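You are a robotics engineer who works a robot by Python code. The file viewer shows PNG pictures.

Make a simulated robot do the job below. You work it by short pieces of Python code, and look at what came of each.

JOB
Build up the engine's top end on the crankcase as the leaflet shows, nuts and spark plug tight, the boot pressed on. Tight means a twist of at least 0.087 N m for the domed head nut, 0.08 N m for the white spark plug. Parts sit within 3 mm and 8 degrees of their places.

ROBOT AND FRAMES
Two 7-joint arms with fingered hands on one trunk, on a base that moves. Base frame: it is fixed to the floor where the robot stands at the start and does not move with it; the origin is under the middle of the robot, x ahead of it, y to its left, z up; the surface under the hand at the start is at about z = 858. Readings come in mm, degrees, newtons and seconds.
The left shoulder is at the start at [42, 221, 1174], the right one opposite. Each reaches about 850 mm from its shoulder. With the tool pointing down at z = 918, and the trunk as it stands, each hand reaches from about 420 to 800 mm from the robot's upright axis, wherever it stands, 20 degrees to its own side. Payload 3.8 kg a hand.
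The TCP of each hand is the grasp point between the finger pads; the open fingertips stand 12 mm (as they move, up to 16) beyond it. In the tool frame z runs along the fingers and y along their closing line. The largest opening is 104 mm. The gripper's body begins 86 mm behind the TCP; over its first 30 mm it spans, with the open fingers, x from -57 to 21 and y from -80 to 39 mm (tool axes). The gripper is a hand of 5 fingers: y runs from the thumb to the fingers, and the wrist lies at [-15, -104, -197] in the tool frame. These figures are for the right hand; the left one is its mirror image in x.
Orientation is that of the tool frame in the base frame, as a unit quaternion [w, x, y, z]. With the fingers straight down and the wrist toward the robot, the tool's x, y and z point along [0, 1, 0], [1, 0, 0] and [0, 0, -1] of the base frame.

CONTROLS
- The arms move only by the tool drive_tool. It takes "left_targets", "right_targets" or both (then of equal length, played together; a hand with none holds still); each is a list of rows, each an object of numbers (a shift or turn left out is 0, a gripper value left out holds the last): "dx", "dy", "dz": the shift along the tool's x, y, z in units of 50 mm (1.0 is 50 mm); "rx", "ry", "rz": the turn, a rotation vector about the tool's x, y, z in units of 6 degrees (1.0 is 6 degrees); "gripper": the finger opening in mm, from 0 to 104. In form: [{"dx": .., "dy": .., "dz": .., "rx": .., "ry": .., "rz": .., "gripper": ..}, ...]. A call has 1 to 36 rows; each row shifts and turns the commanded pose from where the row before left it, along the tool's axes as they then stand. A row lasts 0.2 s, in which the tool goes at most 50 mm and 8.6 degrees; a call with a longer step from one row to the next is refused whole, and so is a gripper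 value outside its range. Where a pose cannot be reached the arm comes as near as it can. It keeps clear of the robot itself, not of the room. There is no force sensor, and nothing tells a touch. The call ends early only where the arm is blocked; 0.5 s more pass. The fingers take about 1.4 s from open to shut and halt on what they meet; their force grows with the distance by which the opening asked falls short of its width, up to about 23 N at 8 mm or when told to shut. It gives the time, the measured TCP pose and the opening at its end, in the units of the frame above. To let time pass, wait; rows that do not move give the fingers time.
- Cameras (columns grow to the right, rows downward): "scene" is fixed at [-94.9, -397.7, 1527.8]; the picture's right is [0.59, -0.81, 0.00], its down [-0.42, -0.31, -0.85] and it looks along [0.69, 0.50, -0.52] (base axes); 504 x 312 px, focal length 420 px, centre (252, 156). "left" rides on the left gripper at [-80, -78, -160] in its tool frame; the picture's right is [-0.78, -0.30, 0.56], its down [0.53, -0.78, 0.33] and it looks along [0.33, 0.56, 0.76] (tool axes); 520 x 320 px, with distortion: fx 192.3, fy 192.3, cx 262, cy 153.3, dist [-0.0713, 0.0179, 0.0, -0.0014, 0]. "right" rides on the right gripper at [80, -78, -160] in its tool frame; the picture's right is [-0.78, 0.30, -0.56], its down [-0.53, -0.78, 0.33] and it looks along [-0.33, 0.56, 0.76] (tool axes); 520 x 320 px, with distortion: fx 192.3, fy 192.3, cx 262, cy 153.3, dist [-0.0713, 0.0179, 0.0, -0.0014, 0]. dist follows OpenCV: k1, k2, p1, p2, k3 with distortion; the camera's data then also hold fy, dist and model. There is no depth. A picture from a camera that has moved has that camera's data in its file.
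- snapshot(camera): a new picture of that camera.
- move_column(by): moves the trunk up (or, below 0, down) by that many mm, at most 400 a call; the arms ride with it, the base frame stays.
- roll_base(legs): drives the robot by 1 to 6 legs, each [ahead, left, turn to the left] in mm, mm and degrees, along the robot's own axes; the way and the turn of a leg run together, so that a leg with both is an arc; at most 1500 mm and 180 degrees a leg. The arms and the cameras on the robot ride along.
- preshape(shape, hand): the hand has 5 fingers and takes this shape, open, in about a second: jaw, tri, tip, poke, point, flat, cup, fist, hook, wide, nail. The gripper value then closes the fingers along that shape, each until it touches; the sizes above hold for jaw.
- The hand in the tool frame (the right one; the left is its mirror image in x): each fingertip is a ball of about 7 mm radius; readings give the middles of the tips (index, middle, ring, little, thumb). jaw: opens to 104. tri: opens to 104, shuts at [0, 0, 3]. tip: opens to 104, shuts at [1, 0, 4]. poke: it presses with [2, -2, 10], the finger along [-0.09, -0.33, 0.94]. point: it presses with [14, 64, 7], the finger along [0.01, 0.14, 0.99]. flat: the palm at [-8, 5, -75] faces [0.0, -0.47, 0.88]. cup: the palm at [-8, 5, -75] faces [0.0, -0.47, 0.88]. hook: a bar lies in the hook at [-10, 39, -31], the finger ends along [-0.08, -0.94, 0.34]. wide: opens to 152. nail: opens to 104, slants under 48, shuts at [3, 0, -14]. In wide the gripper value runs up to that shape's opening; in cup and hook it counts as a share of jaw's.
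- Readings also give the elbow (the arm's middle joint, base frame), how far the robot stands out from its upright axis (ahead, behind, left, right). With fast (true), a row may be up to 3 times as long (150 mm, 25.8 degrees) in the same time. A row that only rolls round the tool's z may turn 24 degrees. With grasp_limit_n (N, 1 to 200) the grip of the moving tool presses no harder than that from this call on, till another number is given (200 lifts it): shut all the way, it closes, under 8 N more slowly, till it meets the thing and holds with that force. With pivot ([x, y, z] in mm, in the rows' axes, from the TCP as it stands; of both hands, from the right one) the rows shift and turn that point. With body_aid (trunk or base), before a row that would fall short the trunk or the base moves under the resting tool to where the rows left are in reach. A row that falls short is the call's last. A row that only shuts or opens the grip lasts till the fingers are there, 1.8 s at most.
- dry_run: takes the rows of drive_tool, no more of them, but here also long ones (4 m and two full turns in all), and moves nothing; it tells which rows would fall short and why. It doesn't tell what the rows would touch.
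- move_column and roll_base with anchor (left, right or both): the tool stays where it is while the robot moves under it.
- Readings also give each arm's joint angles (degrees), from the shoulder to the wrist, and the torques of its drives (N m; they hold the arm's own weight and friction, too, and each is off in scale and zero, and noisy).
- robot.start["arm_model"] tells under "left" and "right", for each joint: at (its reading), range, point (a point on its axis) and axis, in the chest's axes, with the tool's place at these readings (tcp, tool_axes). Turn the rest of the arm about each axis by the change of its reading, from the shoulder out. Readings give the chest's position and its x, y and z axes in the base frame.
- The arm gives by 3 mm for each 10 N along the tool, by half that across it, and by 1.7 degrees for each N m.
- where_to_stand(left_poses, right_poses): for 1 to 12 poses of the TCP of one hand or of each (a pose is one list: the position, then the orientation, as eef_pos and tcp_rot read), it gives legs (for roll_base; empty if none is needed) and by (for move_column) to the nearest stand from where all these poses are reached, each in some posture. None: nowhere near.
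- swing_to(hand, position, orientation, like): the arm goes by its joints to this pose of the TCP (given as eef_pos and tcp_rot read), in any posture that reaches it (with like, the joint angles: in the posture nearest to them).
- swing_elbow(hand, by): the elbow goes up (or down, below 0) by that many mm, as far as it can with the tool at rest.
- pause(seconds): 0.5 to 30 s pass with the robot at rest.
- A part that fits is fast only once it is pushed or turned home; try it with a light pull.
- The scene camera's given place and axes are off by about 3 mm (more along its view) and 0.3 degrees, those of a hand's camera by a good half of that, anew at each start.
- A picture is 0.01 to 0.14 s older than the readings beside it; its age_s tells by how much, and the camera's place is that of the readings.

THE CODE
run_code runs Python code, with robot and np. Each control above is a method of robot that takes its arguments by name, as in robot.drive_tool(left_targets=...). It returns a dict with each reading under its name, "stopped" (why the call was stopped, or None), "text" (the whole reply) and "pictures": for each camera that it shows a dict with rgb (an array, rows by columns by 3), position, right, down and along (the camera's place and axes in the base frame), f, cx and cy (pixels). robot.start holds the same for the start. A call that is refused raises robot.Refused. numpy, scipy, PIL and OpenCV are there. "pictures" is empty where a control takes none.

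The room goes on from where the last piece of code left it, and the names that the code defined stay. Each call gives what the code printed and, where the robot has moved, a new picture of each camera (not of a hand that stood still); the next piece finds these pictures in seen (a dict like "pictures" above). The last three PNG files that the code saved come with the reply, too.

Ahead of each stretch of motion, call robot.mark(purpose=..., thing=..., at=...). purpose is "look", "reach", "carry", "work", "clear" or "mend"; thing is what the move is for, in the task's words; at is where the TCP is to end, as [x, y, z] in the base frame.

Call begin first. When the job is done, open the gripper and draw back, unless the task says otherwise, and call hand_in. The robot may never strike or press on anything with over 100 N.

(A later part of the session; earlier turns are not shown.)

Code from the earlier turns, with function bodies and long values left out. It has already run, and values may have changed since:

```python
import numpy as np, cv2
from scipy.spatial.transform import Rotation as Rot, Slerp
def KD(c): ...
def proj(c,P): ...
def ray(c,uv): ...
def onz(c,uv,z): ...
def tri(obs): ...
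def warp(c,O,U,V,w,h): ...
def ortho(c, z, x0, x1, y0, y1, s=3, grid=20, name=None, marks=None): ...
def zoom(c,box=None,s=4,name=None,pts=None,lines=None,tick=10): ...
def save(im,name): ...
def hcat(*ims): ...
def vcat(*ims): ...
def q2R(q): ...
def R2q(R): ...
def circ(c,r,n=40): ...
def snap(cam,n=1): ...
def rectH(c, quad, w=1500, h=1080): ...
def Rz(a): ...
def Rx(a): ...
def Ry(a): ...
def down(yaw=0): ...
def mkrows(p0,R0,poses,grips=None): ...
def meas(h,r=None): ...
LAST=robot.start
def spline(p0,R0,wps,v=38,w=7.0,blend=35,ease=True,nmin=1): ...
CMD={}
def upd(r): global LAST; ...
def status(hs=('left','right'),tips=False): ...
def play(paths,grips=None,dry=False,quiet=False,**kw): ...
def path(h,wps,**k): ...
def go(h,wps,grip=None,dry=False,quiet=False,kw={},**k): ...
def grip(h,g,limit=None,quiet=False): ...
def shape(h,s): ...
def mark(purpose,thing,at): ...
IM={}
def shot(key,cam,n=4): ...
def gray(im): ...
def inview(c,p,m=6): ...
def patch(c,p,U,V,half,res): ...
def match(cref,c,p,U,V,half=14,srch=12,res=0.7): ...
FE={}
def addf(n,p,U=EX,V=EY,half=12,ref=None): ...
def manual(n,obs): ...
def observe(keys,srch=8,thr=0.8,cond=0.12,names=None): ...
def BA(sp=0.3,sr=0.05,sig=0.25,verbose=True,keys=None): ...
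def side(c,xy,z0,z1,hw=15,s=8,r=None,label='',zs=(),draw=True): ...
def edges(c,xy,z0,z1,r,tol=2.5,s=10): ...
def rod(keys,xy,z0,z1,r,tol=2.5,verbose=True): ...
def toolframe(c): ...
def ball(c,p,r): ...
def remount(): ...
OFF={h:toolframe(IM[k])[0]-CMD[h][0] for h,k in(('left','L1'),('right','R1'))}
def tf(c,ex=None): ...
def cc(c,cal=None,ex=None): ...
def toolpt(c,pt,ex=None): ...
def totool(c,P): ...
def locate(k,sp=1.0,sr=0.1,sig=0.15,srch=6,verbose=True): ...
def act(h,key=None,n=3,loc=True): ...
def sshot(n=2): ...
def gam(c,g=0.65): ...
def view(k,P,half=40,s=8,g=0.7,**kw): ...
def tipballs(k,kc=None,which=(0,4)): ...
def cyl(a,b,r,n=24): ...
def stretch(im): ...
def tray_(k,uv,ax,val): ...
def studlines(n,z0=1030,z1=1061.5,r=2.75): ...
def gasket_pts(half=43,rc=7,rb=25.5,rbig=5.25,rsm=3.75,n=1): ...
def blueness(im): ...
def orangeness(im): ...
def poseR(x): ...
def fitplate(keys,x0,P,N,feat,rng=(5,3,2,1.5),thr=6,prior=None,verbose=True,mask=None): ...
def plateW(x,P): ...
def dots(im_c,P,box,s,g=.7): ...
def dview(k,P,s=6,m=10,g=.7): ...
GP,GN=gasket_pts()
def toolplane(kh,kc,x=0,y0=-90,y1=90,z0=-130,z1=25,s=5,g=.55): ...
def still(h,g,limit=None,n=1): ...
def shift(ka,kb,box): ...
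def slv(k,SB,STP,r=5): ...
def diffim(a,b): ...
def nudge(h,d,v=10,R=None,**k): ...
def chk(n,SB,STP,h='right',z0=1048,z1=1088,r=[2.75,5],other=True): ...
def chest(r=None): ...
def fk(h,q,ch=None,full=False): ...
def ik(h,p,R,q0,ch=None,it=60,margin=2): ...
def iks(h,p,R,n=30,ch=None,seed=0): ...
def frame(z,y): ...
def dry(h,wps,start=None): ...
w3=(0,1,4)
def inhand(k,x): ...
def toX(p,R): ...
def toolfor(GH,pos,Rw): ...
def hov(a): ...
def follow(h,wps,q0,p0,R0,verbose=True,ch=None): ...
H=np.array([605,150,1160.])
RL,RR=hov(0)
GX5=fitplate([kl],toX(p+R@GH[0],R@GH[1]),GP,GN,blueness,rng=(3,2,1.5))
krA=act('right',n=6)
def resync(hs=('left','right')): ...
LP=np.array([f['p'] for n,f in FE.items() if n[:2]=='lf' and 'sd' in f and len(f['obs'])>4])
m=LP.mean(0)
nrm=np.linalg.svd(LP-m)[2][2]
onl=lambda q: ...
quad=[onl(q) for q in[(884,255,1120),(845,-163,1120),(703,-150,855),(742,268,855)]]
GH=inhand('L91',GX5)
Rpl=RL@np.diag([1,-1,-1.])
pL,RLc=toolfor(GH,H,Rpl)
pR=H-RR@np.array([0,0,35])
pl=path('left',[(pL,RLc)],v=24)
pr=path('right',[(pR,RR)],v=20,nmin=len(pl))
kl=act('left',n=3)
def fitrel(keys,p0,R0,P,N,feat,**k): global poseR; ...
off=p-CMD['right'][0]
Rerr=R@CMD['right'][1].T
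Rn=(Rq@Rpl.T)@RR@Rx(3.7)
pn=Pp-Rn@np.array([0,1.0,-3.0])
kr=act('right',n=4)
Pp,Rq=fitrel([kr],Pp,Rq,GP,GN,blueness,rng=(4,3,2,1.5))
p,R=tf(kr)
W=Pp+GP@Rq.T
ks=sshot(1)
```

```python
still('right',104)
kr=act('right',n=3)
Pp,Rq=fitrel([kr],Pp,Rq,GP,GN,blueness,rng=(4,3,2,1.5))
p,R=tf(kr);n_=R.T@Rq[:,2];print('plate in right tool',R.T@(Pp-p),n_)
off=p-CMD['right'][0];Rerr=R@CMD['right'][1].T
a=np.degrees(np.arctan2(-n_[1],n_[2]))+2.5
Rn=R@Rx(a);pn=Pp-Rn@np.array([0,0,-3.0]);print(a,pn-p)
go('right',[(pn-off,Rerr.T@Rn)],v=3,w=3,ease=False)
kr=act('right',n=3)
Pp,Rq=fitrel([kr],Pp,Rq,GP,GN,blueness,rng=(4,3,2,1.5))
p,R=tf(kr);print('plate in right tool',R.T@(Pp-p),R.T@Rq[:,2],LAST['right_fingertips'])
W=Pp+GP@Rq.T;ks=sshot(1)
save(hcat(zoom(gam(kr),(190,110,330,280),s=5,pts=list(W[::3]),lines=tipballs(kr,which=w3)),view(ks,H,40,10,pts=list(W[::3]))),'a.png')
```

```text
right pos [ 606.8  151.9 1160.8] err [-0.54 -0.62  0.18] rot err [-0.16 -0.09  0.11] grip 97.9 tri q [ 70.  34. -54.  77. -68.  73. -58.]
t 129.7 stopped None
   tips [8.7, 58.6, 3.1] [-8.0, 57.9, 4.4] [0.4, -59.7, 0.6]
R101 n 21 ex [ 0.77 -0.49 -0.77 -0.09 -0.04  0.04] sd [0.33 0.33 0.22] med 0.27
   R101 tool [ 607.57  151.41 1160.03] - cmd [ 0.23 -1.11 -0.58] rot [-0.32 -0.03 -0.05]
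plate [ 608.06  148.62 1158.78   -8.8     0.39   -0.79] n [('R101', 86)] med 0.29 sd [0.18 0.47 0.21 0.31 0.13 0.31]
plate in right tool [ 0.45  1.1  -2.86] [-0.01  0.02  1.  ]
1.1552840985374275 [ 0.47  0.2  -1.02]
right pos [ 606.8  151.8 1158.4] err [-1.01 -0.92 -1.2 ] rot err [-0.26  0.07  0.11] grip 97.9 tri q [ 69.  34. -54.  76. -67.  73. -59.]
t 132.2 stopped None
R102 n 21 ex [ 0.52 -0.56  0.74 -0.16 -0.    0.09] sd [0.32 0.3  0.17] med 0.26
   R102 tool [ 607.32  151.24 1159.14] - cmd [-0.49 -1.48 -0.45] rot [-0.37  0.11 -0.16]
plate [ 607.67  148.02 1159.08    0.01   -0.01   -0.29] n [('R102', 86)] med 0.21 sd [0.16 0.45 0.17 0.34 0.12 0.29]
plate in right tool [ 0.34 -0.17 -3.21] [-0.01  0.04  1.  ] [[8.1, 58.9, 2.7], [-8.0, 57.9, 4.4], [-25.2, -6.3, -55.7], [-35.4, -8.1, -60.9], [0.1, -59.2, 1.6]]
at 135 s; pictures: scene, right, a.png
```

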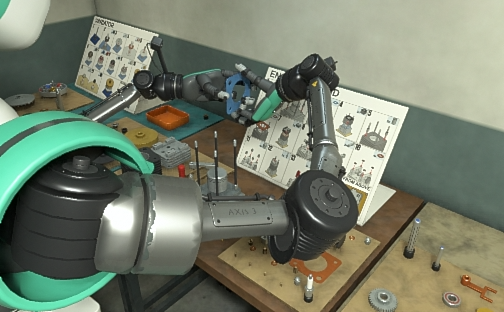

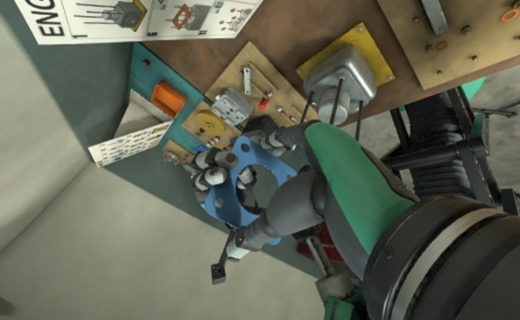

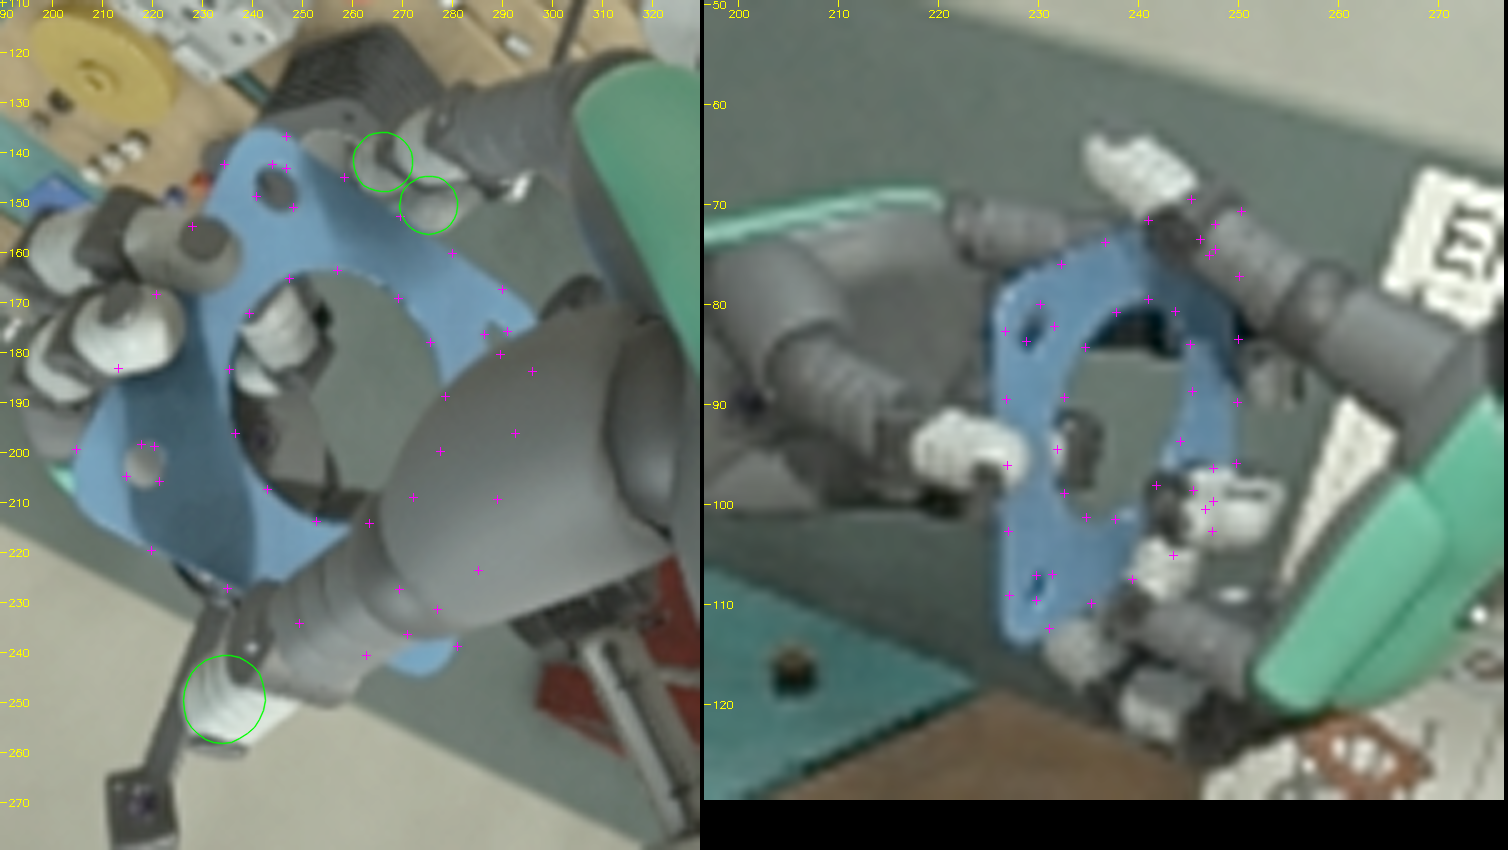

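```python
still('right',0,4)
still('right',0,4)
kr=act('right',n=3,loc=False)
IM[kr]['ex']=IM['R102']['ex']
Pp,Rq=fitrel([kr],Pp,Rq,GP,GN,blueness,rng=(4,3,2,1.5))
p,R=tf(kr);print('plate in right tool',R.T@(Pp-p),R.T@Rq[:,2],LAST['right_fingertips'])
W=Pp+GP@Rq.T;ks=sshot(1)
save(hcat(zoom(gam(kr),(190,110,330,280),s=5,pts=list(W[::3]),lines=tipballs(kr,which=w3)),view(ks,H,40,10)),'a.png')
```

```text
right pos [ 606.8  151.9 1158.4] err [-1.01 -0.82 -1.2 ] rot err [-0.26  0.08 -0.06] grip 86.9 tri q [ 69.  34. -54.  76. -67.  73. -59.]
t 137.8 stopped None
   tips [8.6, 49.2, 3.8] [-8.0, 44.7, 4.4] [0.4, -54.9, 3.4]
right pos [ 606.8  151.9 1158.2] err [-1.01 -0.82 -1.4 ] rot err [-0.26  0.08 -0.06] grip 85.2 tri q [ 69.  34. -54.  76. -67.  73. -59.]
t 138.7 stopped None
   tips [9.0, 46.2, 6.3] [-8.5, 40.5, 3.7] [-0.4, -50.6, 3.4]
   R104 tool [ 606.8  151.9 1158.2] - cmd [-1.01 -0.82 -1.4 ] rot [-0.19  0.12 -0.25]
plate [ 607.33  148.35 1159.69   -5.23    0.3     0.27] n [('R104', 85)] med 0.22 sd [0.14 0.35 0.14 0.34 0.13 0.29]
plate in right tool [ 0.01 -0.97 -2.92] [-0.01  0.13  0.99] [[9.0, 46.2, 6.3], [-8.5, 40.5, 3.7], [-24.8, -7.4, -59.6], [-35.5, -6.8, -66.5], [-0.4, -50.6, 3.4]]
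at 139 s; pictures: scene, right, a.png
```

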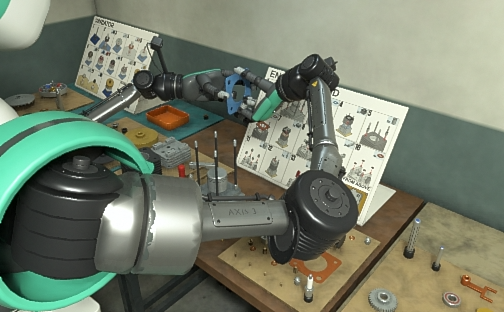

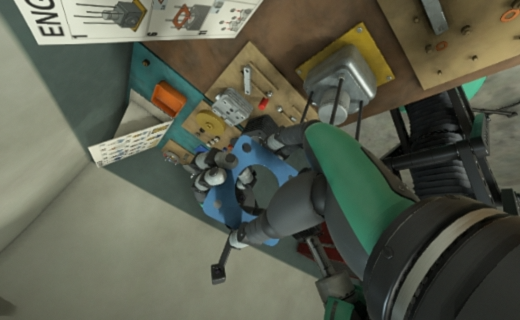

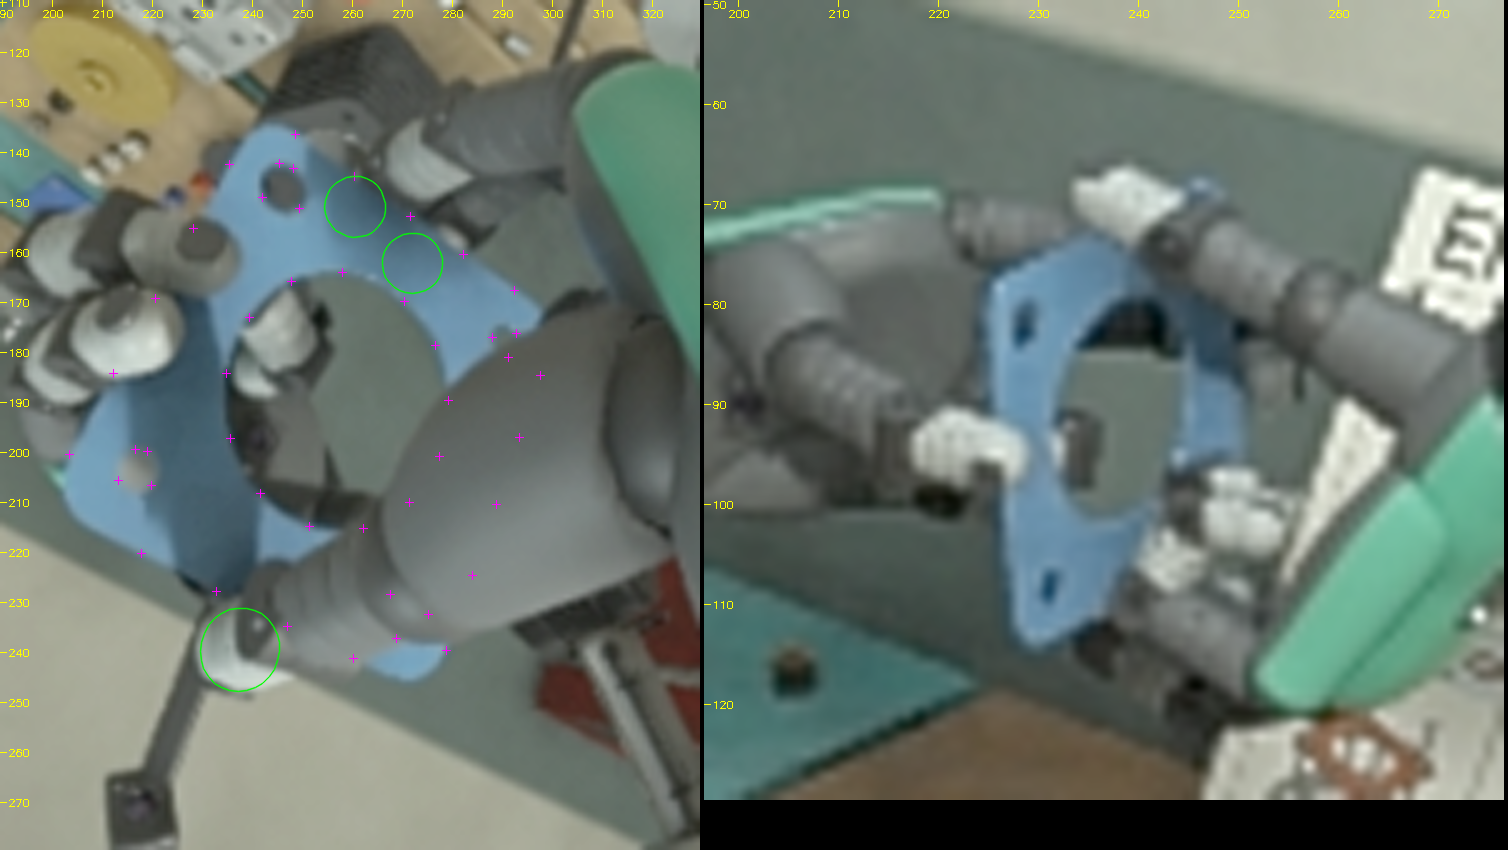

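```python
still('right',104)
p,R=CMD['right'];go('right',[(p+R@np.array([0,0.5,4.2]),None)],v=3,ease=False)
still('right',0,4);still('right',0,4)
kr=act('right',n=3)
Pp,Rq=fitrel([kr],Pp,Rq,GP,GN,blueness,rng=(4,3,2,1.5))
p,R=tf(kr);print('plate in right tool',R.T@(Pp-p),R.T@Rq[:,2],LAST['right_fingertips'])
W=Pp+GP@Rq.T;ks=sshot(1)
save(hcat(zoom(gam(kr),(190,110,330,280),s=5,pts=list(W[::3]),lines=tipballs(kr,which=w3)),view(ks,H,40,10)),'a.png')
```

```text
right pos [ 606.8  151.9 1158.5] err [-1.01 -0.82 -1.1 ] rot err [-0.26  0.07  0.11] grip 100.0 tri q [ 69.  34. -54.  76. -67.  73. -59.]
t 140.4 stopped None
   tips [9.1, 58.1, 2.8] [-8.5, 58.8, 3.4] [-0.6, -59.9, 1.6]
right pos [ 604.9  156.7 1161.3] err [-2.89 -0.25  1.86] rot err [-0.26  0.07  0.11] grip 99.6 tri q [ 69.  34. -54.  77. -68.  72. -59.]
t 141.1 stopped None
right pos [ 605.1  156.3 1161.3] err [-2.69 -0.65  1.86] rot err [-0.26  0.08 -0.06] grip 90.4 tri q [ 69.  34. -54.  77. -68.  72. -59.]
t 142.2 stopped None
   tips [9.5, 52.4, 4.2] [-8.6, 47.6, 2.7] [0.0, -54.8, 3.3]
right pos [ 605.   156.3 1161.1] err [-2.79 -0.65  1.66] rot err [-0.26  0.08 -0.06] grip 84.7 tri q [ 69.  34. -54.  77. -68.  72. -59.]
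t 143.2 stopped None
   tips [9.0, 52.2, 4.7] [-9.0, 37.2, 4.1] [0.2, -51.9, 3.9]
R106 n 19 ex [ 2.17 -0.35 -2.03 -0.02  0.01 -0.06] sd [0.33 0.33 0.2 ] med 0.27
   R106 tool [ 607.17  155.95 1159.07] - cmd [-0.62 -1.   -0.37] rot [-0.32  0.15 -0.09]
plate [ 607.22  148.41 1159.26    1.69    0.31   -0.06] n [('R106', 83)] med 0.20 sd [0.16 0.45 0.17 0.39 0.13 0.31]
plate in right tool [ 0.02 -0.77 -7.51] [-0.01  0.1   0.99] [[9.0, 52.2, 4.7], [-9.0, 37.2, 4.1], [-25.0, -7.3, -55.8], [-35.6, -7.9, -62.7], [0.2, -51.9, 3.9]]
at 143 s; pictures: scene, right, a.png
```

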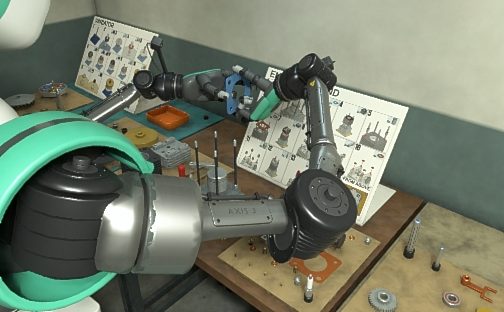

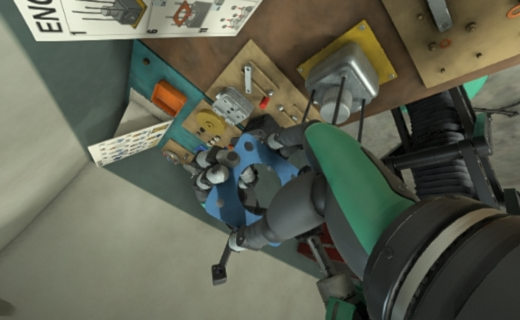

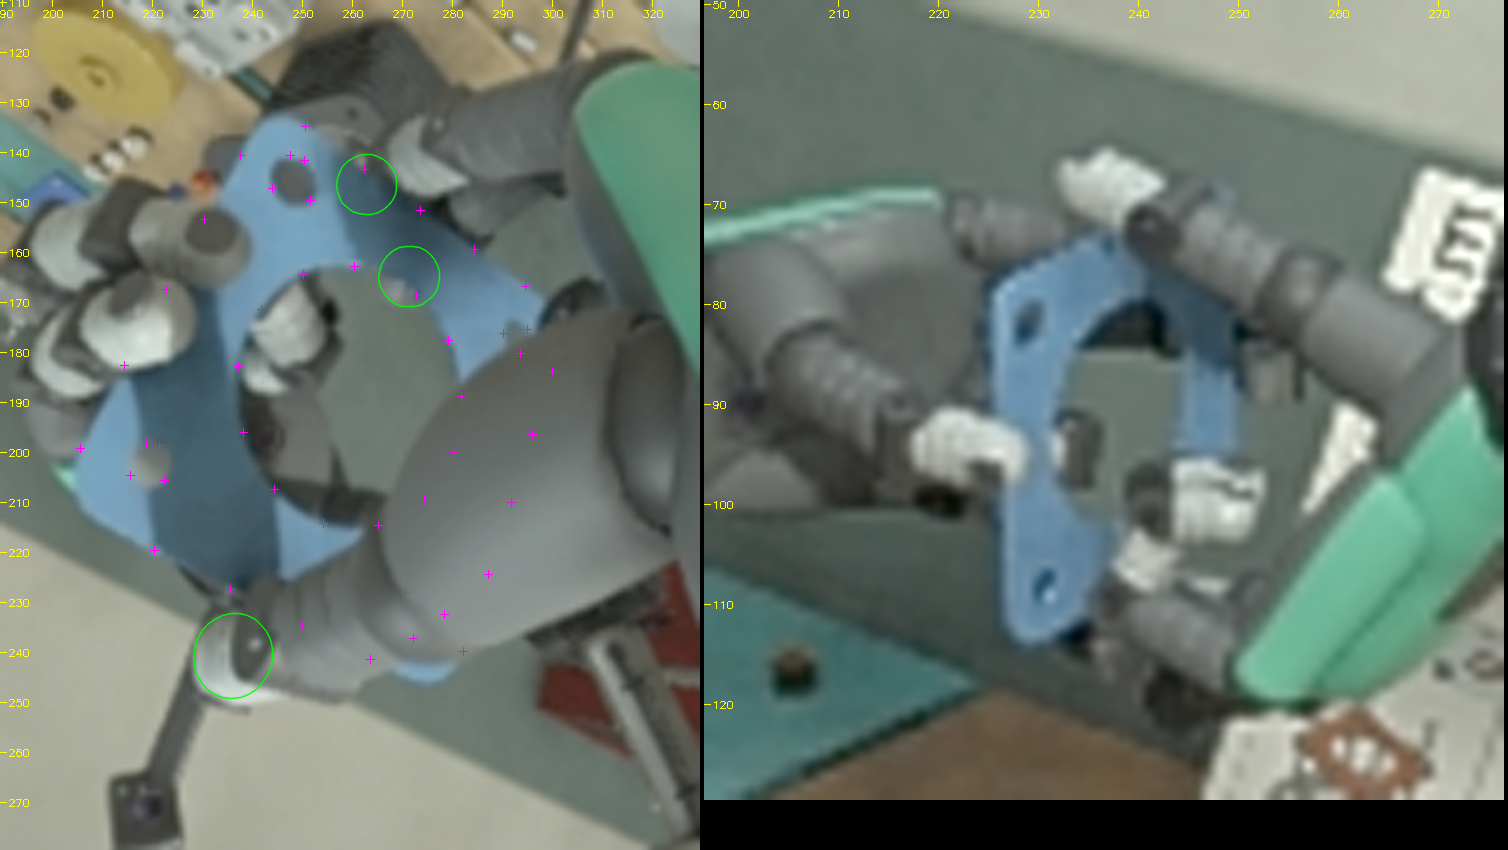

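```python
still('right',0,6,n=3)
kr=act('right',n=3)
Pp,Rq=fitrel([kr],Pp,Rq,GP,GN,blueness,rng=(4,3,2,1.5))
p,R=tf(kr);print('plate in right tool',R.T@(Pp-p),R.T@Rq[:,2],LAST['right_fingertips'])
kl=act('left',n=3)
save(hcat(zoom(gam(kr),(190,110,330,280),s=5,lines=tipballs(kr,which=w3)),zoom(gam(kl,.5),(200,110,350,270),s=5,lines=tipballs(kr,kl,which=w3))),'a.png')
```

```text
right pos [ 605.   156.3 1161.2] err [-2.79 -0.65  1.76] rot err [-0.1   0.08 -0.05] grip 82.2 tri q [ 69.  34. -54.  77. -68.  72. -59.]
t 144.3 stopped None
   tips [8.6, 49.0, 3.6] [-8.7, 35.6, 3.9] [-0.1, -48.8, 4.1]
R108 n 19 ex [ 2.19 -0.43 -1.99 -0.03  0.02 -0.06] sd [0.33 0.33 0.21] med 0.27
   R108 tool [ 607.19  155.87 1159.21] - cmd [-0.59 -1.08 -0.24] rot [-0.31  0.13 -0.1 ]
plate [ 607.34  148.31 1158.85   -2.36   -0.29   -0.28] n [('R108', 82)] med 0.20 sd [0.14 0.42 0.15 0.4  0.13 0.32]
plate in right tool [ 0.11 -0.22 -7.56] [-0.01  0.15  0.99] [[8.6, 49.0, 3.6], [-8.7, 35.6, 3.9], [-24.6, -7.3, -63.7], [-36.8, -5.5, -70.3], [-0.1, -48.8, 4.1]]
L109 n 35 ex [ 1.33  1.21 -1.54 -0.02 -0.07  0.08] sd [0.28 0.26 0.2 ] med 0.21
   L109 tool [ 604.23  145.91 1162.96] - cmd [ 1.83 -0.57 -0.81] rot [ 0.19 -0.31 -0.2 ]
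at 144 s; pictures: scene, a.png
```

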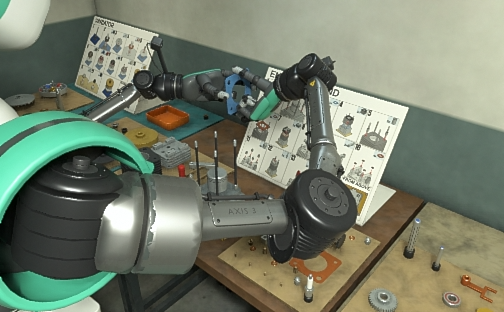

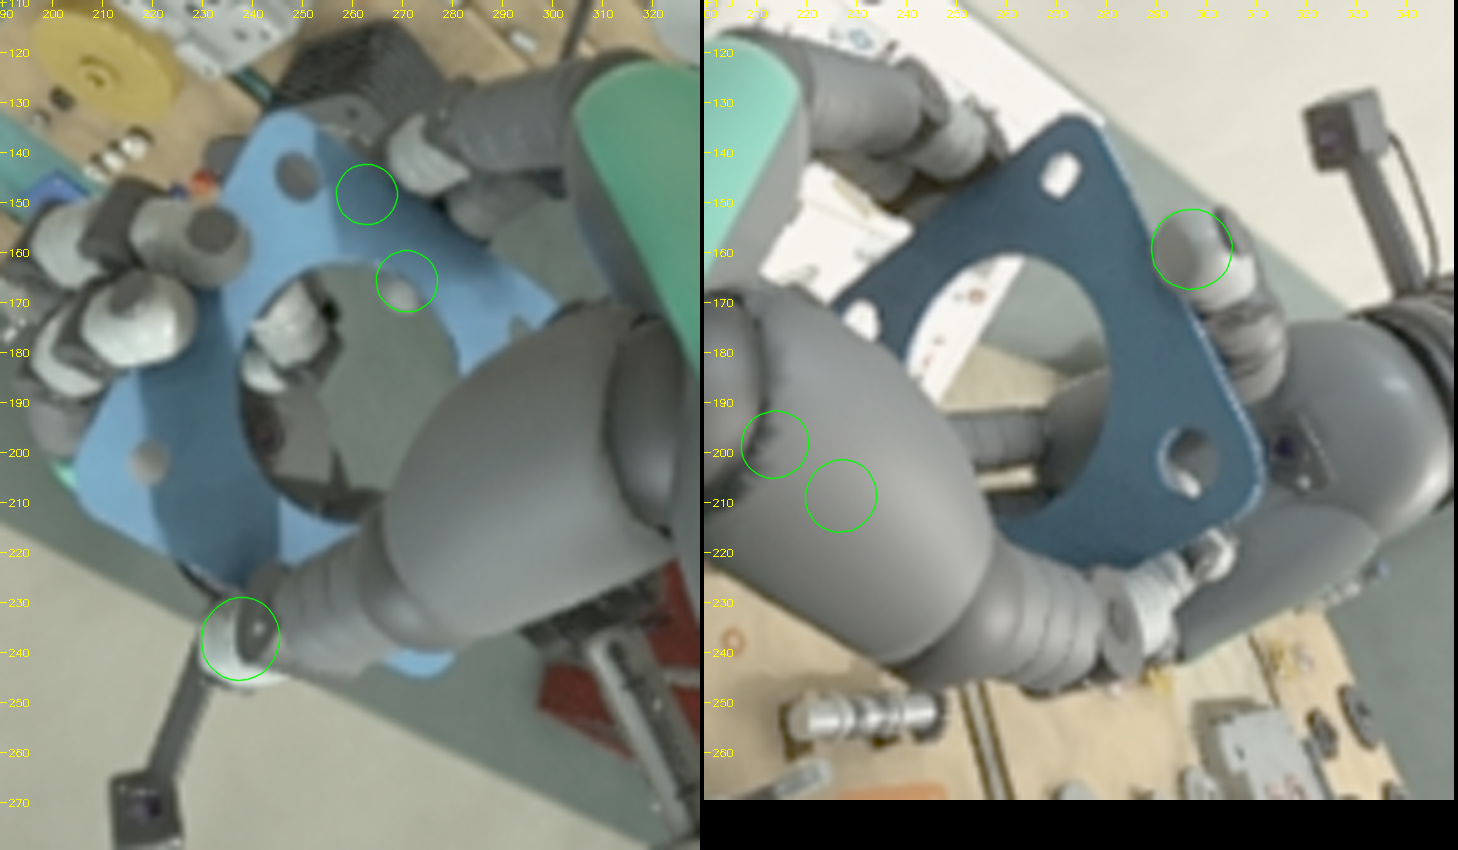

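```python
still('left',104)
p,R=CMD['left']
mark('clear','blue gasket',p-R[:,2]*45)
go('left',[(p-R[:,2]*45,None)],v=14)
still('right',0,4,n=2)
kr=act('right',n=3)
Pp,Rq=fitrel([kr],Pp,Rq,GP,GN,blueness,rng=(5,3,2,1.5))
p,R=tf(kr);print('plate in right tool',R.T@(Pp-p),R.T@Rq[:,2],LAST['right_fingertips'])
kl=act('left',n=3);W=Pp+GP@Rq.T
save(hcat(zoom(gam(kr),(190,110,330,280),s=5,pts=list(W[::3]),lines=tipballs(kr,which=w3)),zoom(gam(kl,.6),(220,110,370,270),s=5,lines=tipballs(kr,kl,which=w3))),'a.png')
```

```text
left pos [ 602.9  144.6 1164.5] err [ 0.5  -1.88  0.73] rot err [ 0.12 -0.2  -0.01] grip 97.8 tri q [ 35.  23. -26.  96.  86. -38.  44.]
t 146.0 stopped None
   tips [-10.1, 58.8, 3.3] [8.3, 58.6, 3.8] [-0.3, -58.9, 1.1]
left pos [ 607.3  191.7 1165.6] err [1.31 0.39 0.59] rot err [-0.06 -0.25 -0.06] grip 97.8 tri q [ 33.  26. -20.  95.  93. -42.  39.]
t 147.6 stopped None
right pos [ 605.   156.3 1161.3] err [-2.79 -0.65  1.86] rot err [-0.26  0.08 -0.06] grip 79.4 tri q [ 69.  34. -54.  77. -68.  72. -59.]
t 148.8 stopped None
   tips [7.9, 48.2, 4.9] [-8.6, 33.2, 4.6] [-0.1, -48.8, 4.1]
R110 n 19 ex [ 2.16 -0.35 -2.06 -0.02  0.01 -0.07] sd [0.33 0.33 0.2 ] med 0.22
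   R110 tool [ 607.16  155.95 1159.24] - cmd [-0.62 -1.   -0.21] rot [-0.33  0.14 -0.1 ]
plate [ 606.84  149.91 1158.82   -4.72    0.77   14.76] n [('R110', 86)] med 0.15 sd [0.13 0.41 0.12 0.63 0.17 0.46]
plate in right tool [-0.36 -0.05 -6.05] [-0.26  0.22  0.94] [[7.9, 48.2, 4.9], [-8.6, 33.2, 4.6], [-25.9, -5.2, -64.1], [-36.5, -5.1, -69.5], [-0.1, -48.8, 4.1]]
L111 n 28 ex [ 0.13  0.66 -2.32 -0.03 -0.06  0.05] sd [0.34 0.22 0.25] med 0.13
   L111 tool [ 607.43  192.26 1163.18] - cmd [ 1.44  0.94 -1.82] rot [ 0.17 -0.35 -0.27]
at 152 s; pictures: scene, right, left, a.png
```

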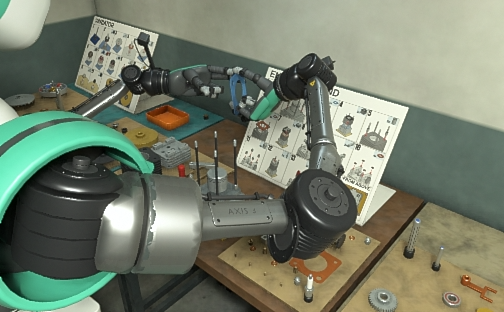

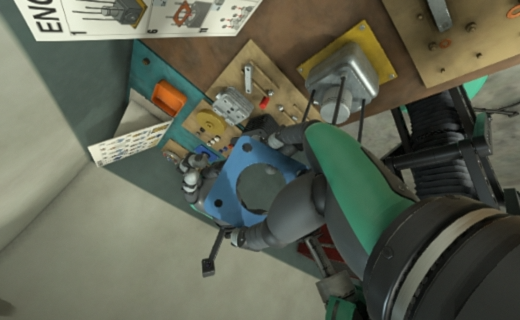

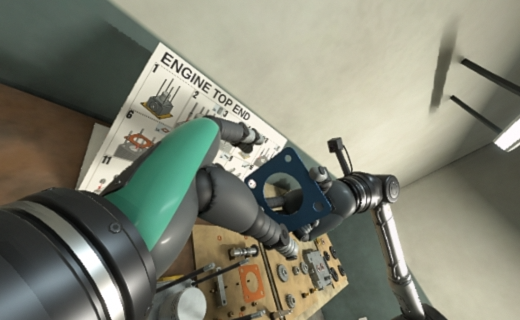

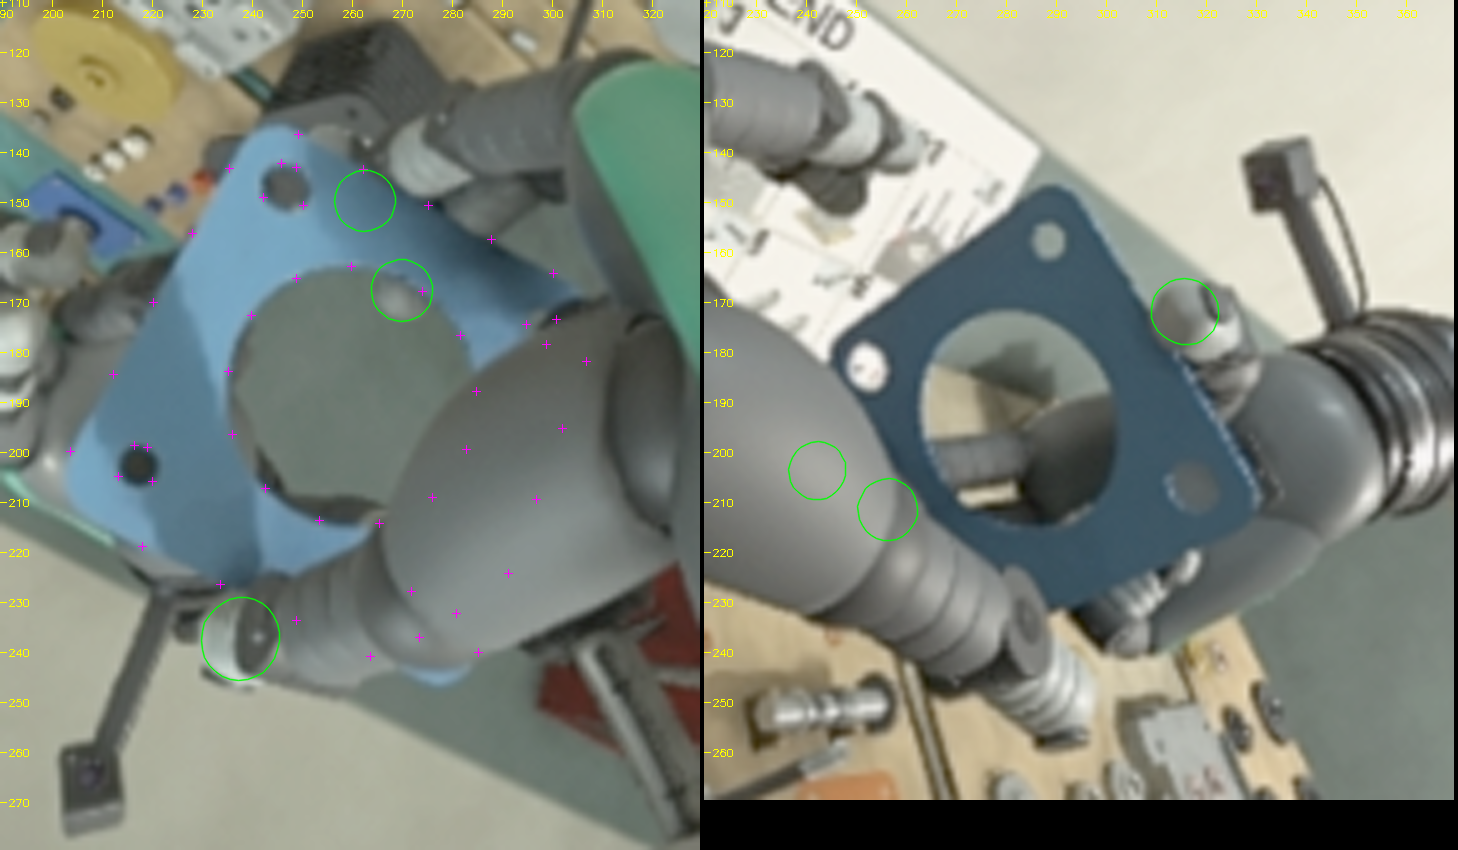

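```python
r=upd(robot.pause(seconds=1.0));print(r['time_s'],r['right_gripper_width'],r['right_fingertips'])
kr2=act('right',n=3,loc=False);IM[kr2]['ex']=IM[kr]['ex']
kl2=act('left',n=3,loc=False);IM[kl2]['ex']=IM[kl]['ex']
ks=sshot(2)
Pp2,Rq2=fitrel([kr2],Pp,Rq,GP,GN,blueness,rng=(3,2,1.5))
p,R=tf(kr2);print('plate in right tool',R.T@(Pp2-p),R.T@Rq2[:,2])
print(shift(kr,kr2,(205,190,240,228)),shift(kl,kl2,(295,160,318,185)),shift(kl,kl2,(275,143,300,170)))
save(hcat(zoom(gam(kr2),(215,205,265,255),s=12),zoom(gam(kl2,.6),(290,150,340,200),s=12),view(ks,[607,150,1165],28,11)),'a.png')
```

```text
154.9 68.7 [[9.5, 45.8, 4.3], [-8.9, 31.3, 4.0], [-25.2, -5.8, -62.9], [-37.0, -6.7, -68.8], [-0.9, -47.3, 3.6]]
   R112 tool [ 605.1  156.3 1161.3] - cmd [-2.69 -0.65  1.86] rot [-0.3   0.13 -0.04]
   L113 tool [ 607.3  191.6 1165.5] - cmd [1.31 0.29 0.49] rot [ 0.2  -0.29 -0.32]
plate [ 607.27  147.16 1158.38   -1.36   -0.49    7.29] n [('R112', 80)] med 0.18 sd [0.14 0.37 0.11 0.59 0.25 0.66]
plate in right tool [-0.04  0.18 -8.83] [-0.38  0.24  0.89]
(np.float64(1.03), np.float64(0.41), 0.944) (np.float64(-0.75), np.float64(-0.15), 0.989) (np.float64(-0.8), np.float64(0.35), 0.982)
at 158 s; pictures: scene, a.png
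```

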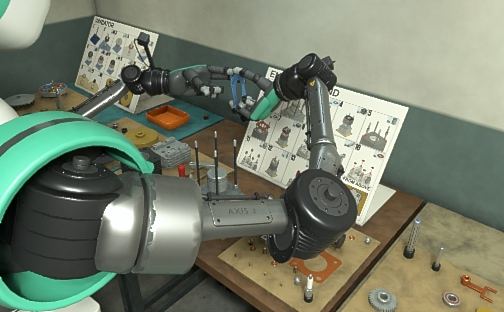

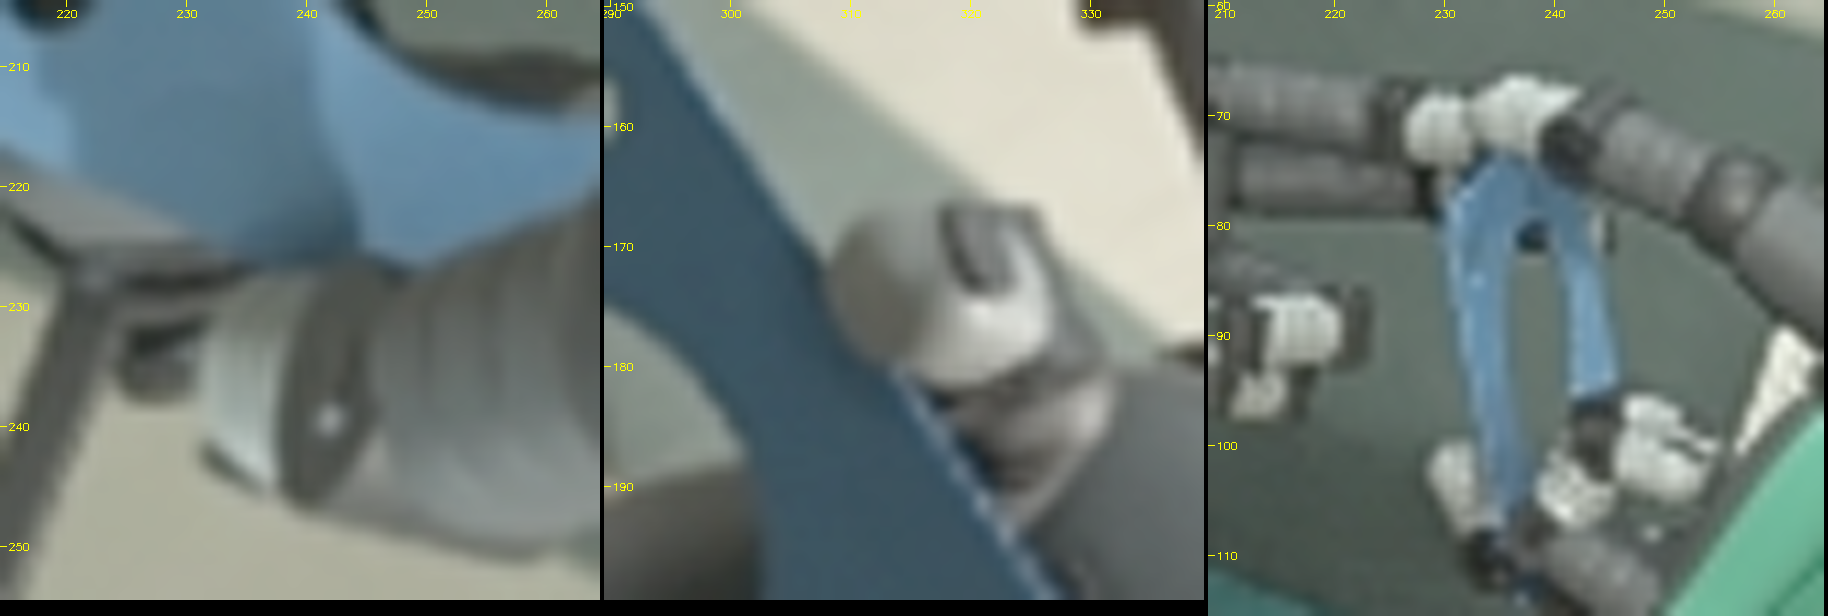

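```python
def quick(h,like=None,n=2):
    k=h[0].upper()+str(len(IM));shot(k,h,n)
    if like: IM[k]['ex']=IM[like]['ex'].copy()
    return k
kl3=quick('left',kl)
Pl,Rl=fitrel([kl3],Pp2+Rq2[:,2]*1.5,Rq2,GP,GN,blueness,rng=(5,3,2,1.5))
p,R=tf(kl3);off=p-CMD['left'][0];Rerr=R@CMD['left'][1].T
Rn=Rl@np.diag([1,-1,-1.]);print(Rn[:,2],Rn[:,1])
pn=Pl-Rn@np.array([19,0.5,-3.0])
mark('mend','blue gasket',pn)
go('left',[(pn-off-Rn[:,2]*30,Rerr.T@Rn),(pn-off,None)],v=16,w=7,blend=6)
kl4=quick('left',kl)
Pl,Rl=fitrel([kl4],Pl,Rl,GP,GN,blueness,rng=(5,3,2,1.5))
p,R=tf(kl4);print('plate in left tool',R.T@(Pl-p),R.T@Rl[:,2],LAST['left_fingertips'],LAST['right_fingertips'])
W=Pl+GP@Rl.T
save(zoom(gam(kl4,.6),(190,110,340,270),s=5,pts=list(W[::3]),lines=tipballs(kl4,which=w3)),'a.png')
```

```text
plate [ 607.38  146.37 1159.29    0.84    0.66   -1.06] n [('L115', 104)] med 0.29 sd [0.13 0.34 0.16 0.29 0.16 0.44]
[ 0.37 -0.92  0.16] [ 0.93  0.37 -0.02]
left pos [ 606.   144.3 1181. ] err [ 0.2  -1.07  0.65] rot err [ 0.17 -0.1  -0.07] grip 97.8 tri q [ 18.   7. -21. 111.  24. -27.  88.]
t 162.8 stopped None
plate [ 606.13  147.42 1160.03   -0.22    0.26    0.07] n [('L116', 71)] med 0.32 sd [0.37 0.34 0.17 0.31 0.24 0.36]
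plate in left tool [18.07  1.3  -5.1 ] [ 0.01 -0.   -1.  ] [[-10.1, 58.8, 3.3], [8.3, 58.6, 3.8], [25.5, -7.2, -55.1], [36.1, -7.7, -62.7], [-0.3, -58.9, 1.1]] [[9.5, 45.8, 4.3], [-8.6, 30.0, 2.6], [-25.2, -5.8, -62.9], [-37.0, -6.7, -68.8], [-0.3, -48.2, 2.9]]
at 164 s; pictures: scene, left, a.png
```

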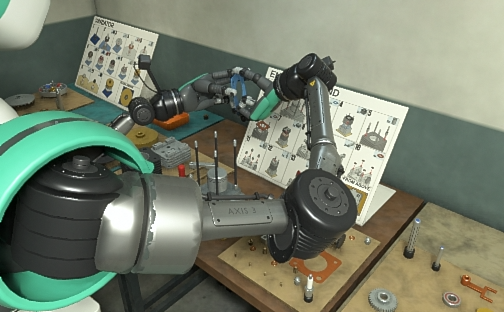

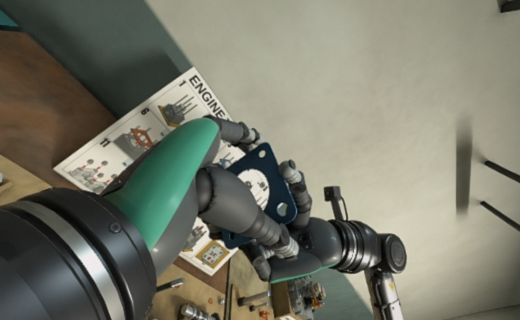

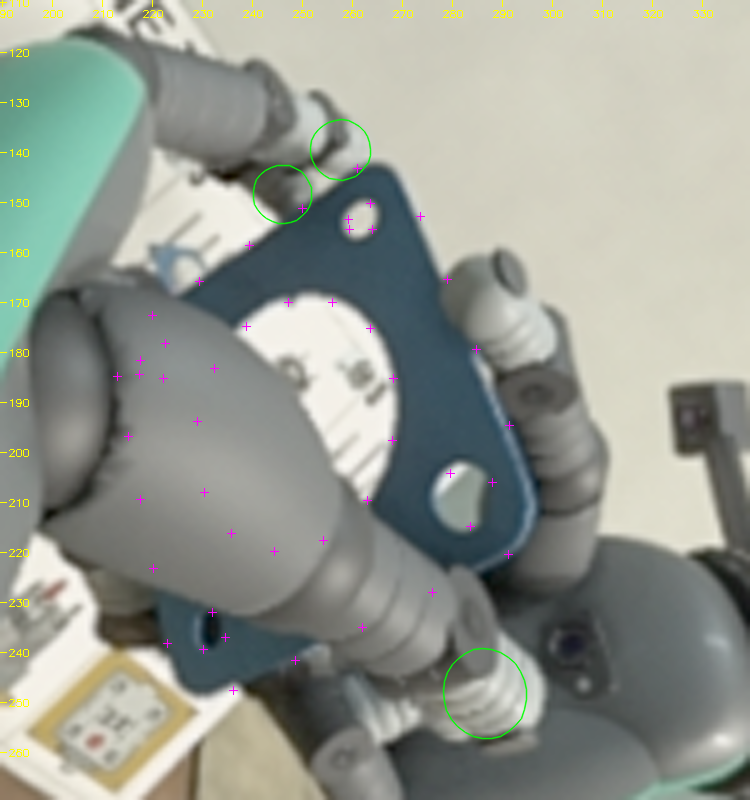

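```python
still('left',0,4);still('left',0,4,n=3)
kl4=quick('left',kl,3)
def darkblue(im):
    im=im.astype(np.float32);return (im[...,2]-im[...,0])/(im.sum(2)+60)*250
Pl,Rl=fitrel([kl4],Pl,Rl,GP,GN,darkblue,rng=(5,3,2,1.5))
p,R=tf(kl4);print('plate in left tool',R.T@(Pl-p),R.T@Rl[:,2],LAST['left_fingertips'],LAST['right_fingertips'])
W=Pl+GP@Rl.T;kr=quick('right',kr)
save(hcat(zoom(gam(kl4,.6),(190,110,340,270),s=5,pts=list(W[::3]),lines=tipballs(kl4,which=w3)),zoom(gam(kr),(190,110,330,280),s=5,lines=tipballs(kl4,kr,which=w3))),'a.png')
```

```text
left pos [ 606.3  144.3 1180.9] err [ 0.5  -1.07  0.55] rot err [ 0.17 -0.1  -0.07] grip 88.5 tri q [ 18.   7. -21. 111.  24. -27.  88.]
t 166.8 stopped None
   tips [-8.8, 52.1, 4.3] [7.6, 44.9, 4.2] [-0.6, -54.5, 2.8]
left pos [ 606.1  144.7 1181.1] err [ 0.3  -0.67  0.75] rot err [ 0.17 -0.1  -0.07] grip 81.5 tri q [ 18.   7. -21. 111.  24. -27.  88.]
t 168.1 stopped None
   tips [-9.2, 48.5, 3.8] [8.1, 38.7, 3.8] [-0.9, -50.3, 3.7]
plate [ 606.45  148.96 1159.99   -3.57   -2.57    6.41] n [('L117', 58)] med 0.41 sd [0.4  0.34 0.24 0.38 0.29 0.48]
plate in left tool [18.04  1.92 -6.09] [ 0.08 -0.1  -0.99] [[-9.2, 48.5, 3.8], [8.1, 38.7, 3.8], [24.9, -5.3, -61.4], [35.4, -7.2, -68.8], [-0.9, -50.3, 3.7]] [[7.9, 42.9, 3.4], [-9.5, 27.0, 3.2], [-25.2, -5.8, -62.9], [-37.0, -6.7, -68.8], [0.4, -41.4, 2.5]]
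at 168 s; pictures: scene, right, left, a.png
```

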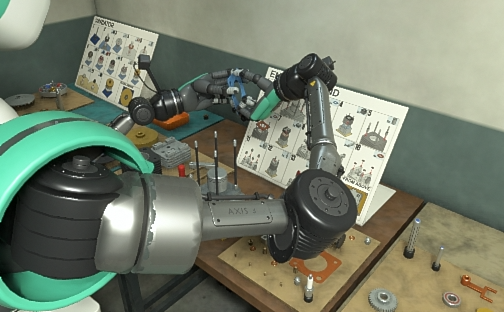

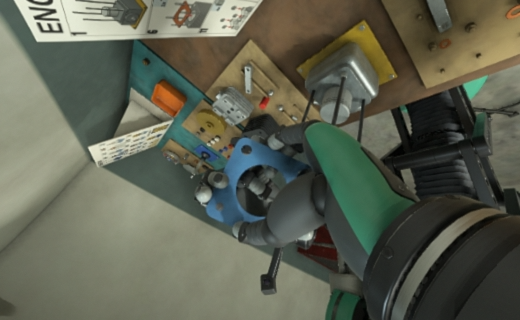

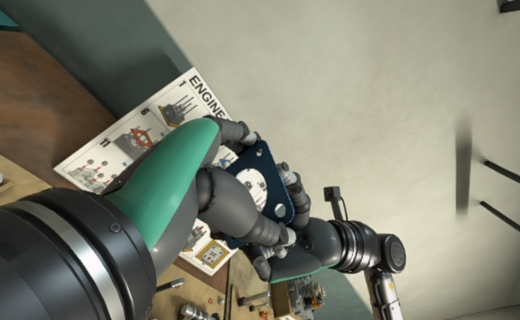

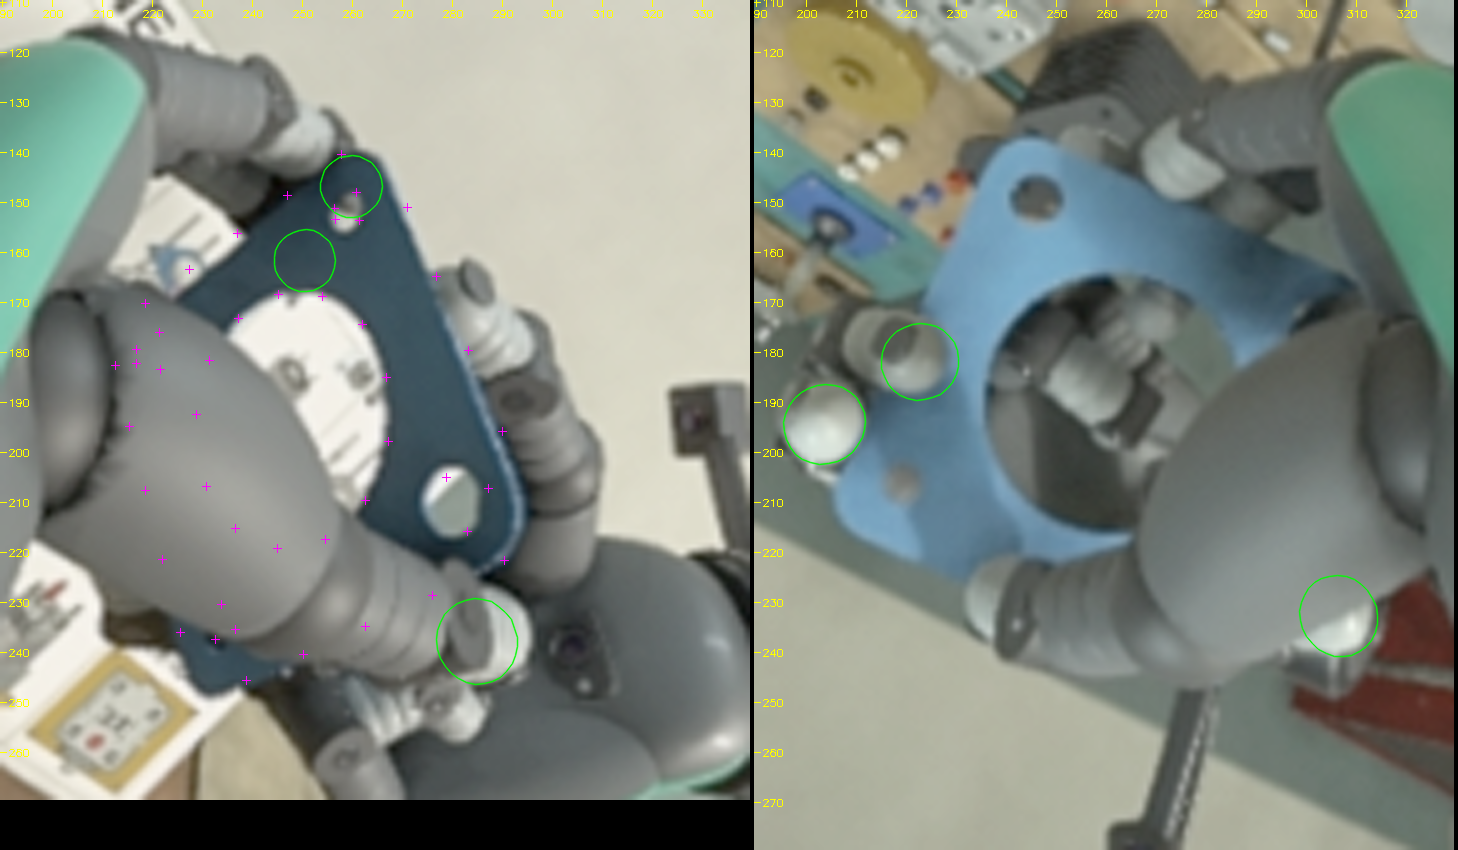

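```python
p,R=CMD['right']
r=upd(robot.drive_tool(left_targets=[dict(dx=0.0)],grasp_limit_n=2.5))
still('right',104)
go('right',[(p-R[:,2]*42+[0,0,-3],None)],v=18)
shape('right','jaw')
kr=quick('right',kr,3)
Pp,Rq=fitrel([kr],Pl-Rl[:,2]*1.5,Rl,GP,GN,blueness,rng=(8,5,3,2,1.5))
p,R=tf(kr);print('plate in right tool',R.T@(Pp-p),R.T@Rq[:,2],LAST['left_fingertips'])
W=Pp+GP@Rq.T
save(zoom(gam(kr),(170,110,330,280),s=5,pts=list(W[::3])),'a.png')
```

```text
right pos [ 606.7  155.3 1159.8] err [-1.09 -1.65  0.36] rot err [-0.26  0.07  0.11] grip 103.9 tri q [ 69.  34. -54.  77. -68.  72. -59.]
t 170.4 stopped None
   tips [8.8, 59.1, 2.7] [-9.1, 58.8, 3.6] [0.0, -60.0, 1.9]
right pos [ 608.1  116.5 1154.1] err [-0.    1.41  1.11] rot err [-0.26  0.07  0.11] grip 103.9 tri q [ 68.  38. -52.  76. -65.  75. -62.]
t 171.7 stopped None
right pos [ 608.4  116.5 1153.8] err [0.3  1.41 0.81] rot err [-0.1   0.08 -0.05] grip 103.9 jaw q [ 68.  37. -52.  76. -65.  75. -62.]
   tips [[5.4, 59.5, 2.8], [-10.8, 59.3, 4.8], [-27.9, 49.7, 1.6], [-43.6, 46.7, -13.6], [0.0, -60.0, 1.9]]
t 172.6 stopped None
plate [ 606.39  151.53 1157.95   -1.12   -1.68   -5.61] n [('R119', 104)] med 0.11 sd [0.13 0.24 0.11 0.73 0.4  0.83]
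plate in right tool [-3.94 -3.55 35.77] [-0.37  0.32  0.87] [[-8.7, 46.2, 4.5], [8.1, 37.9, 3.5], [25.4, -6.2, -59.8], [35.8, -7.8, -65.9], [-0.6, -50.3, 2.8]]
at 173 s; pictures: scene, right, a.png
```

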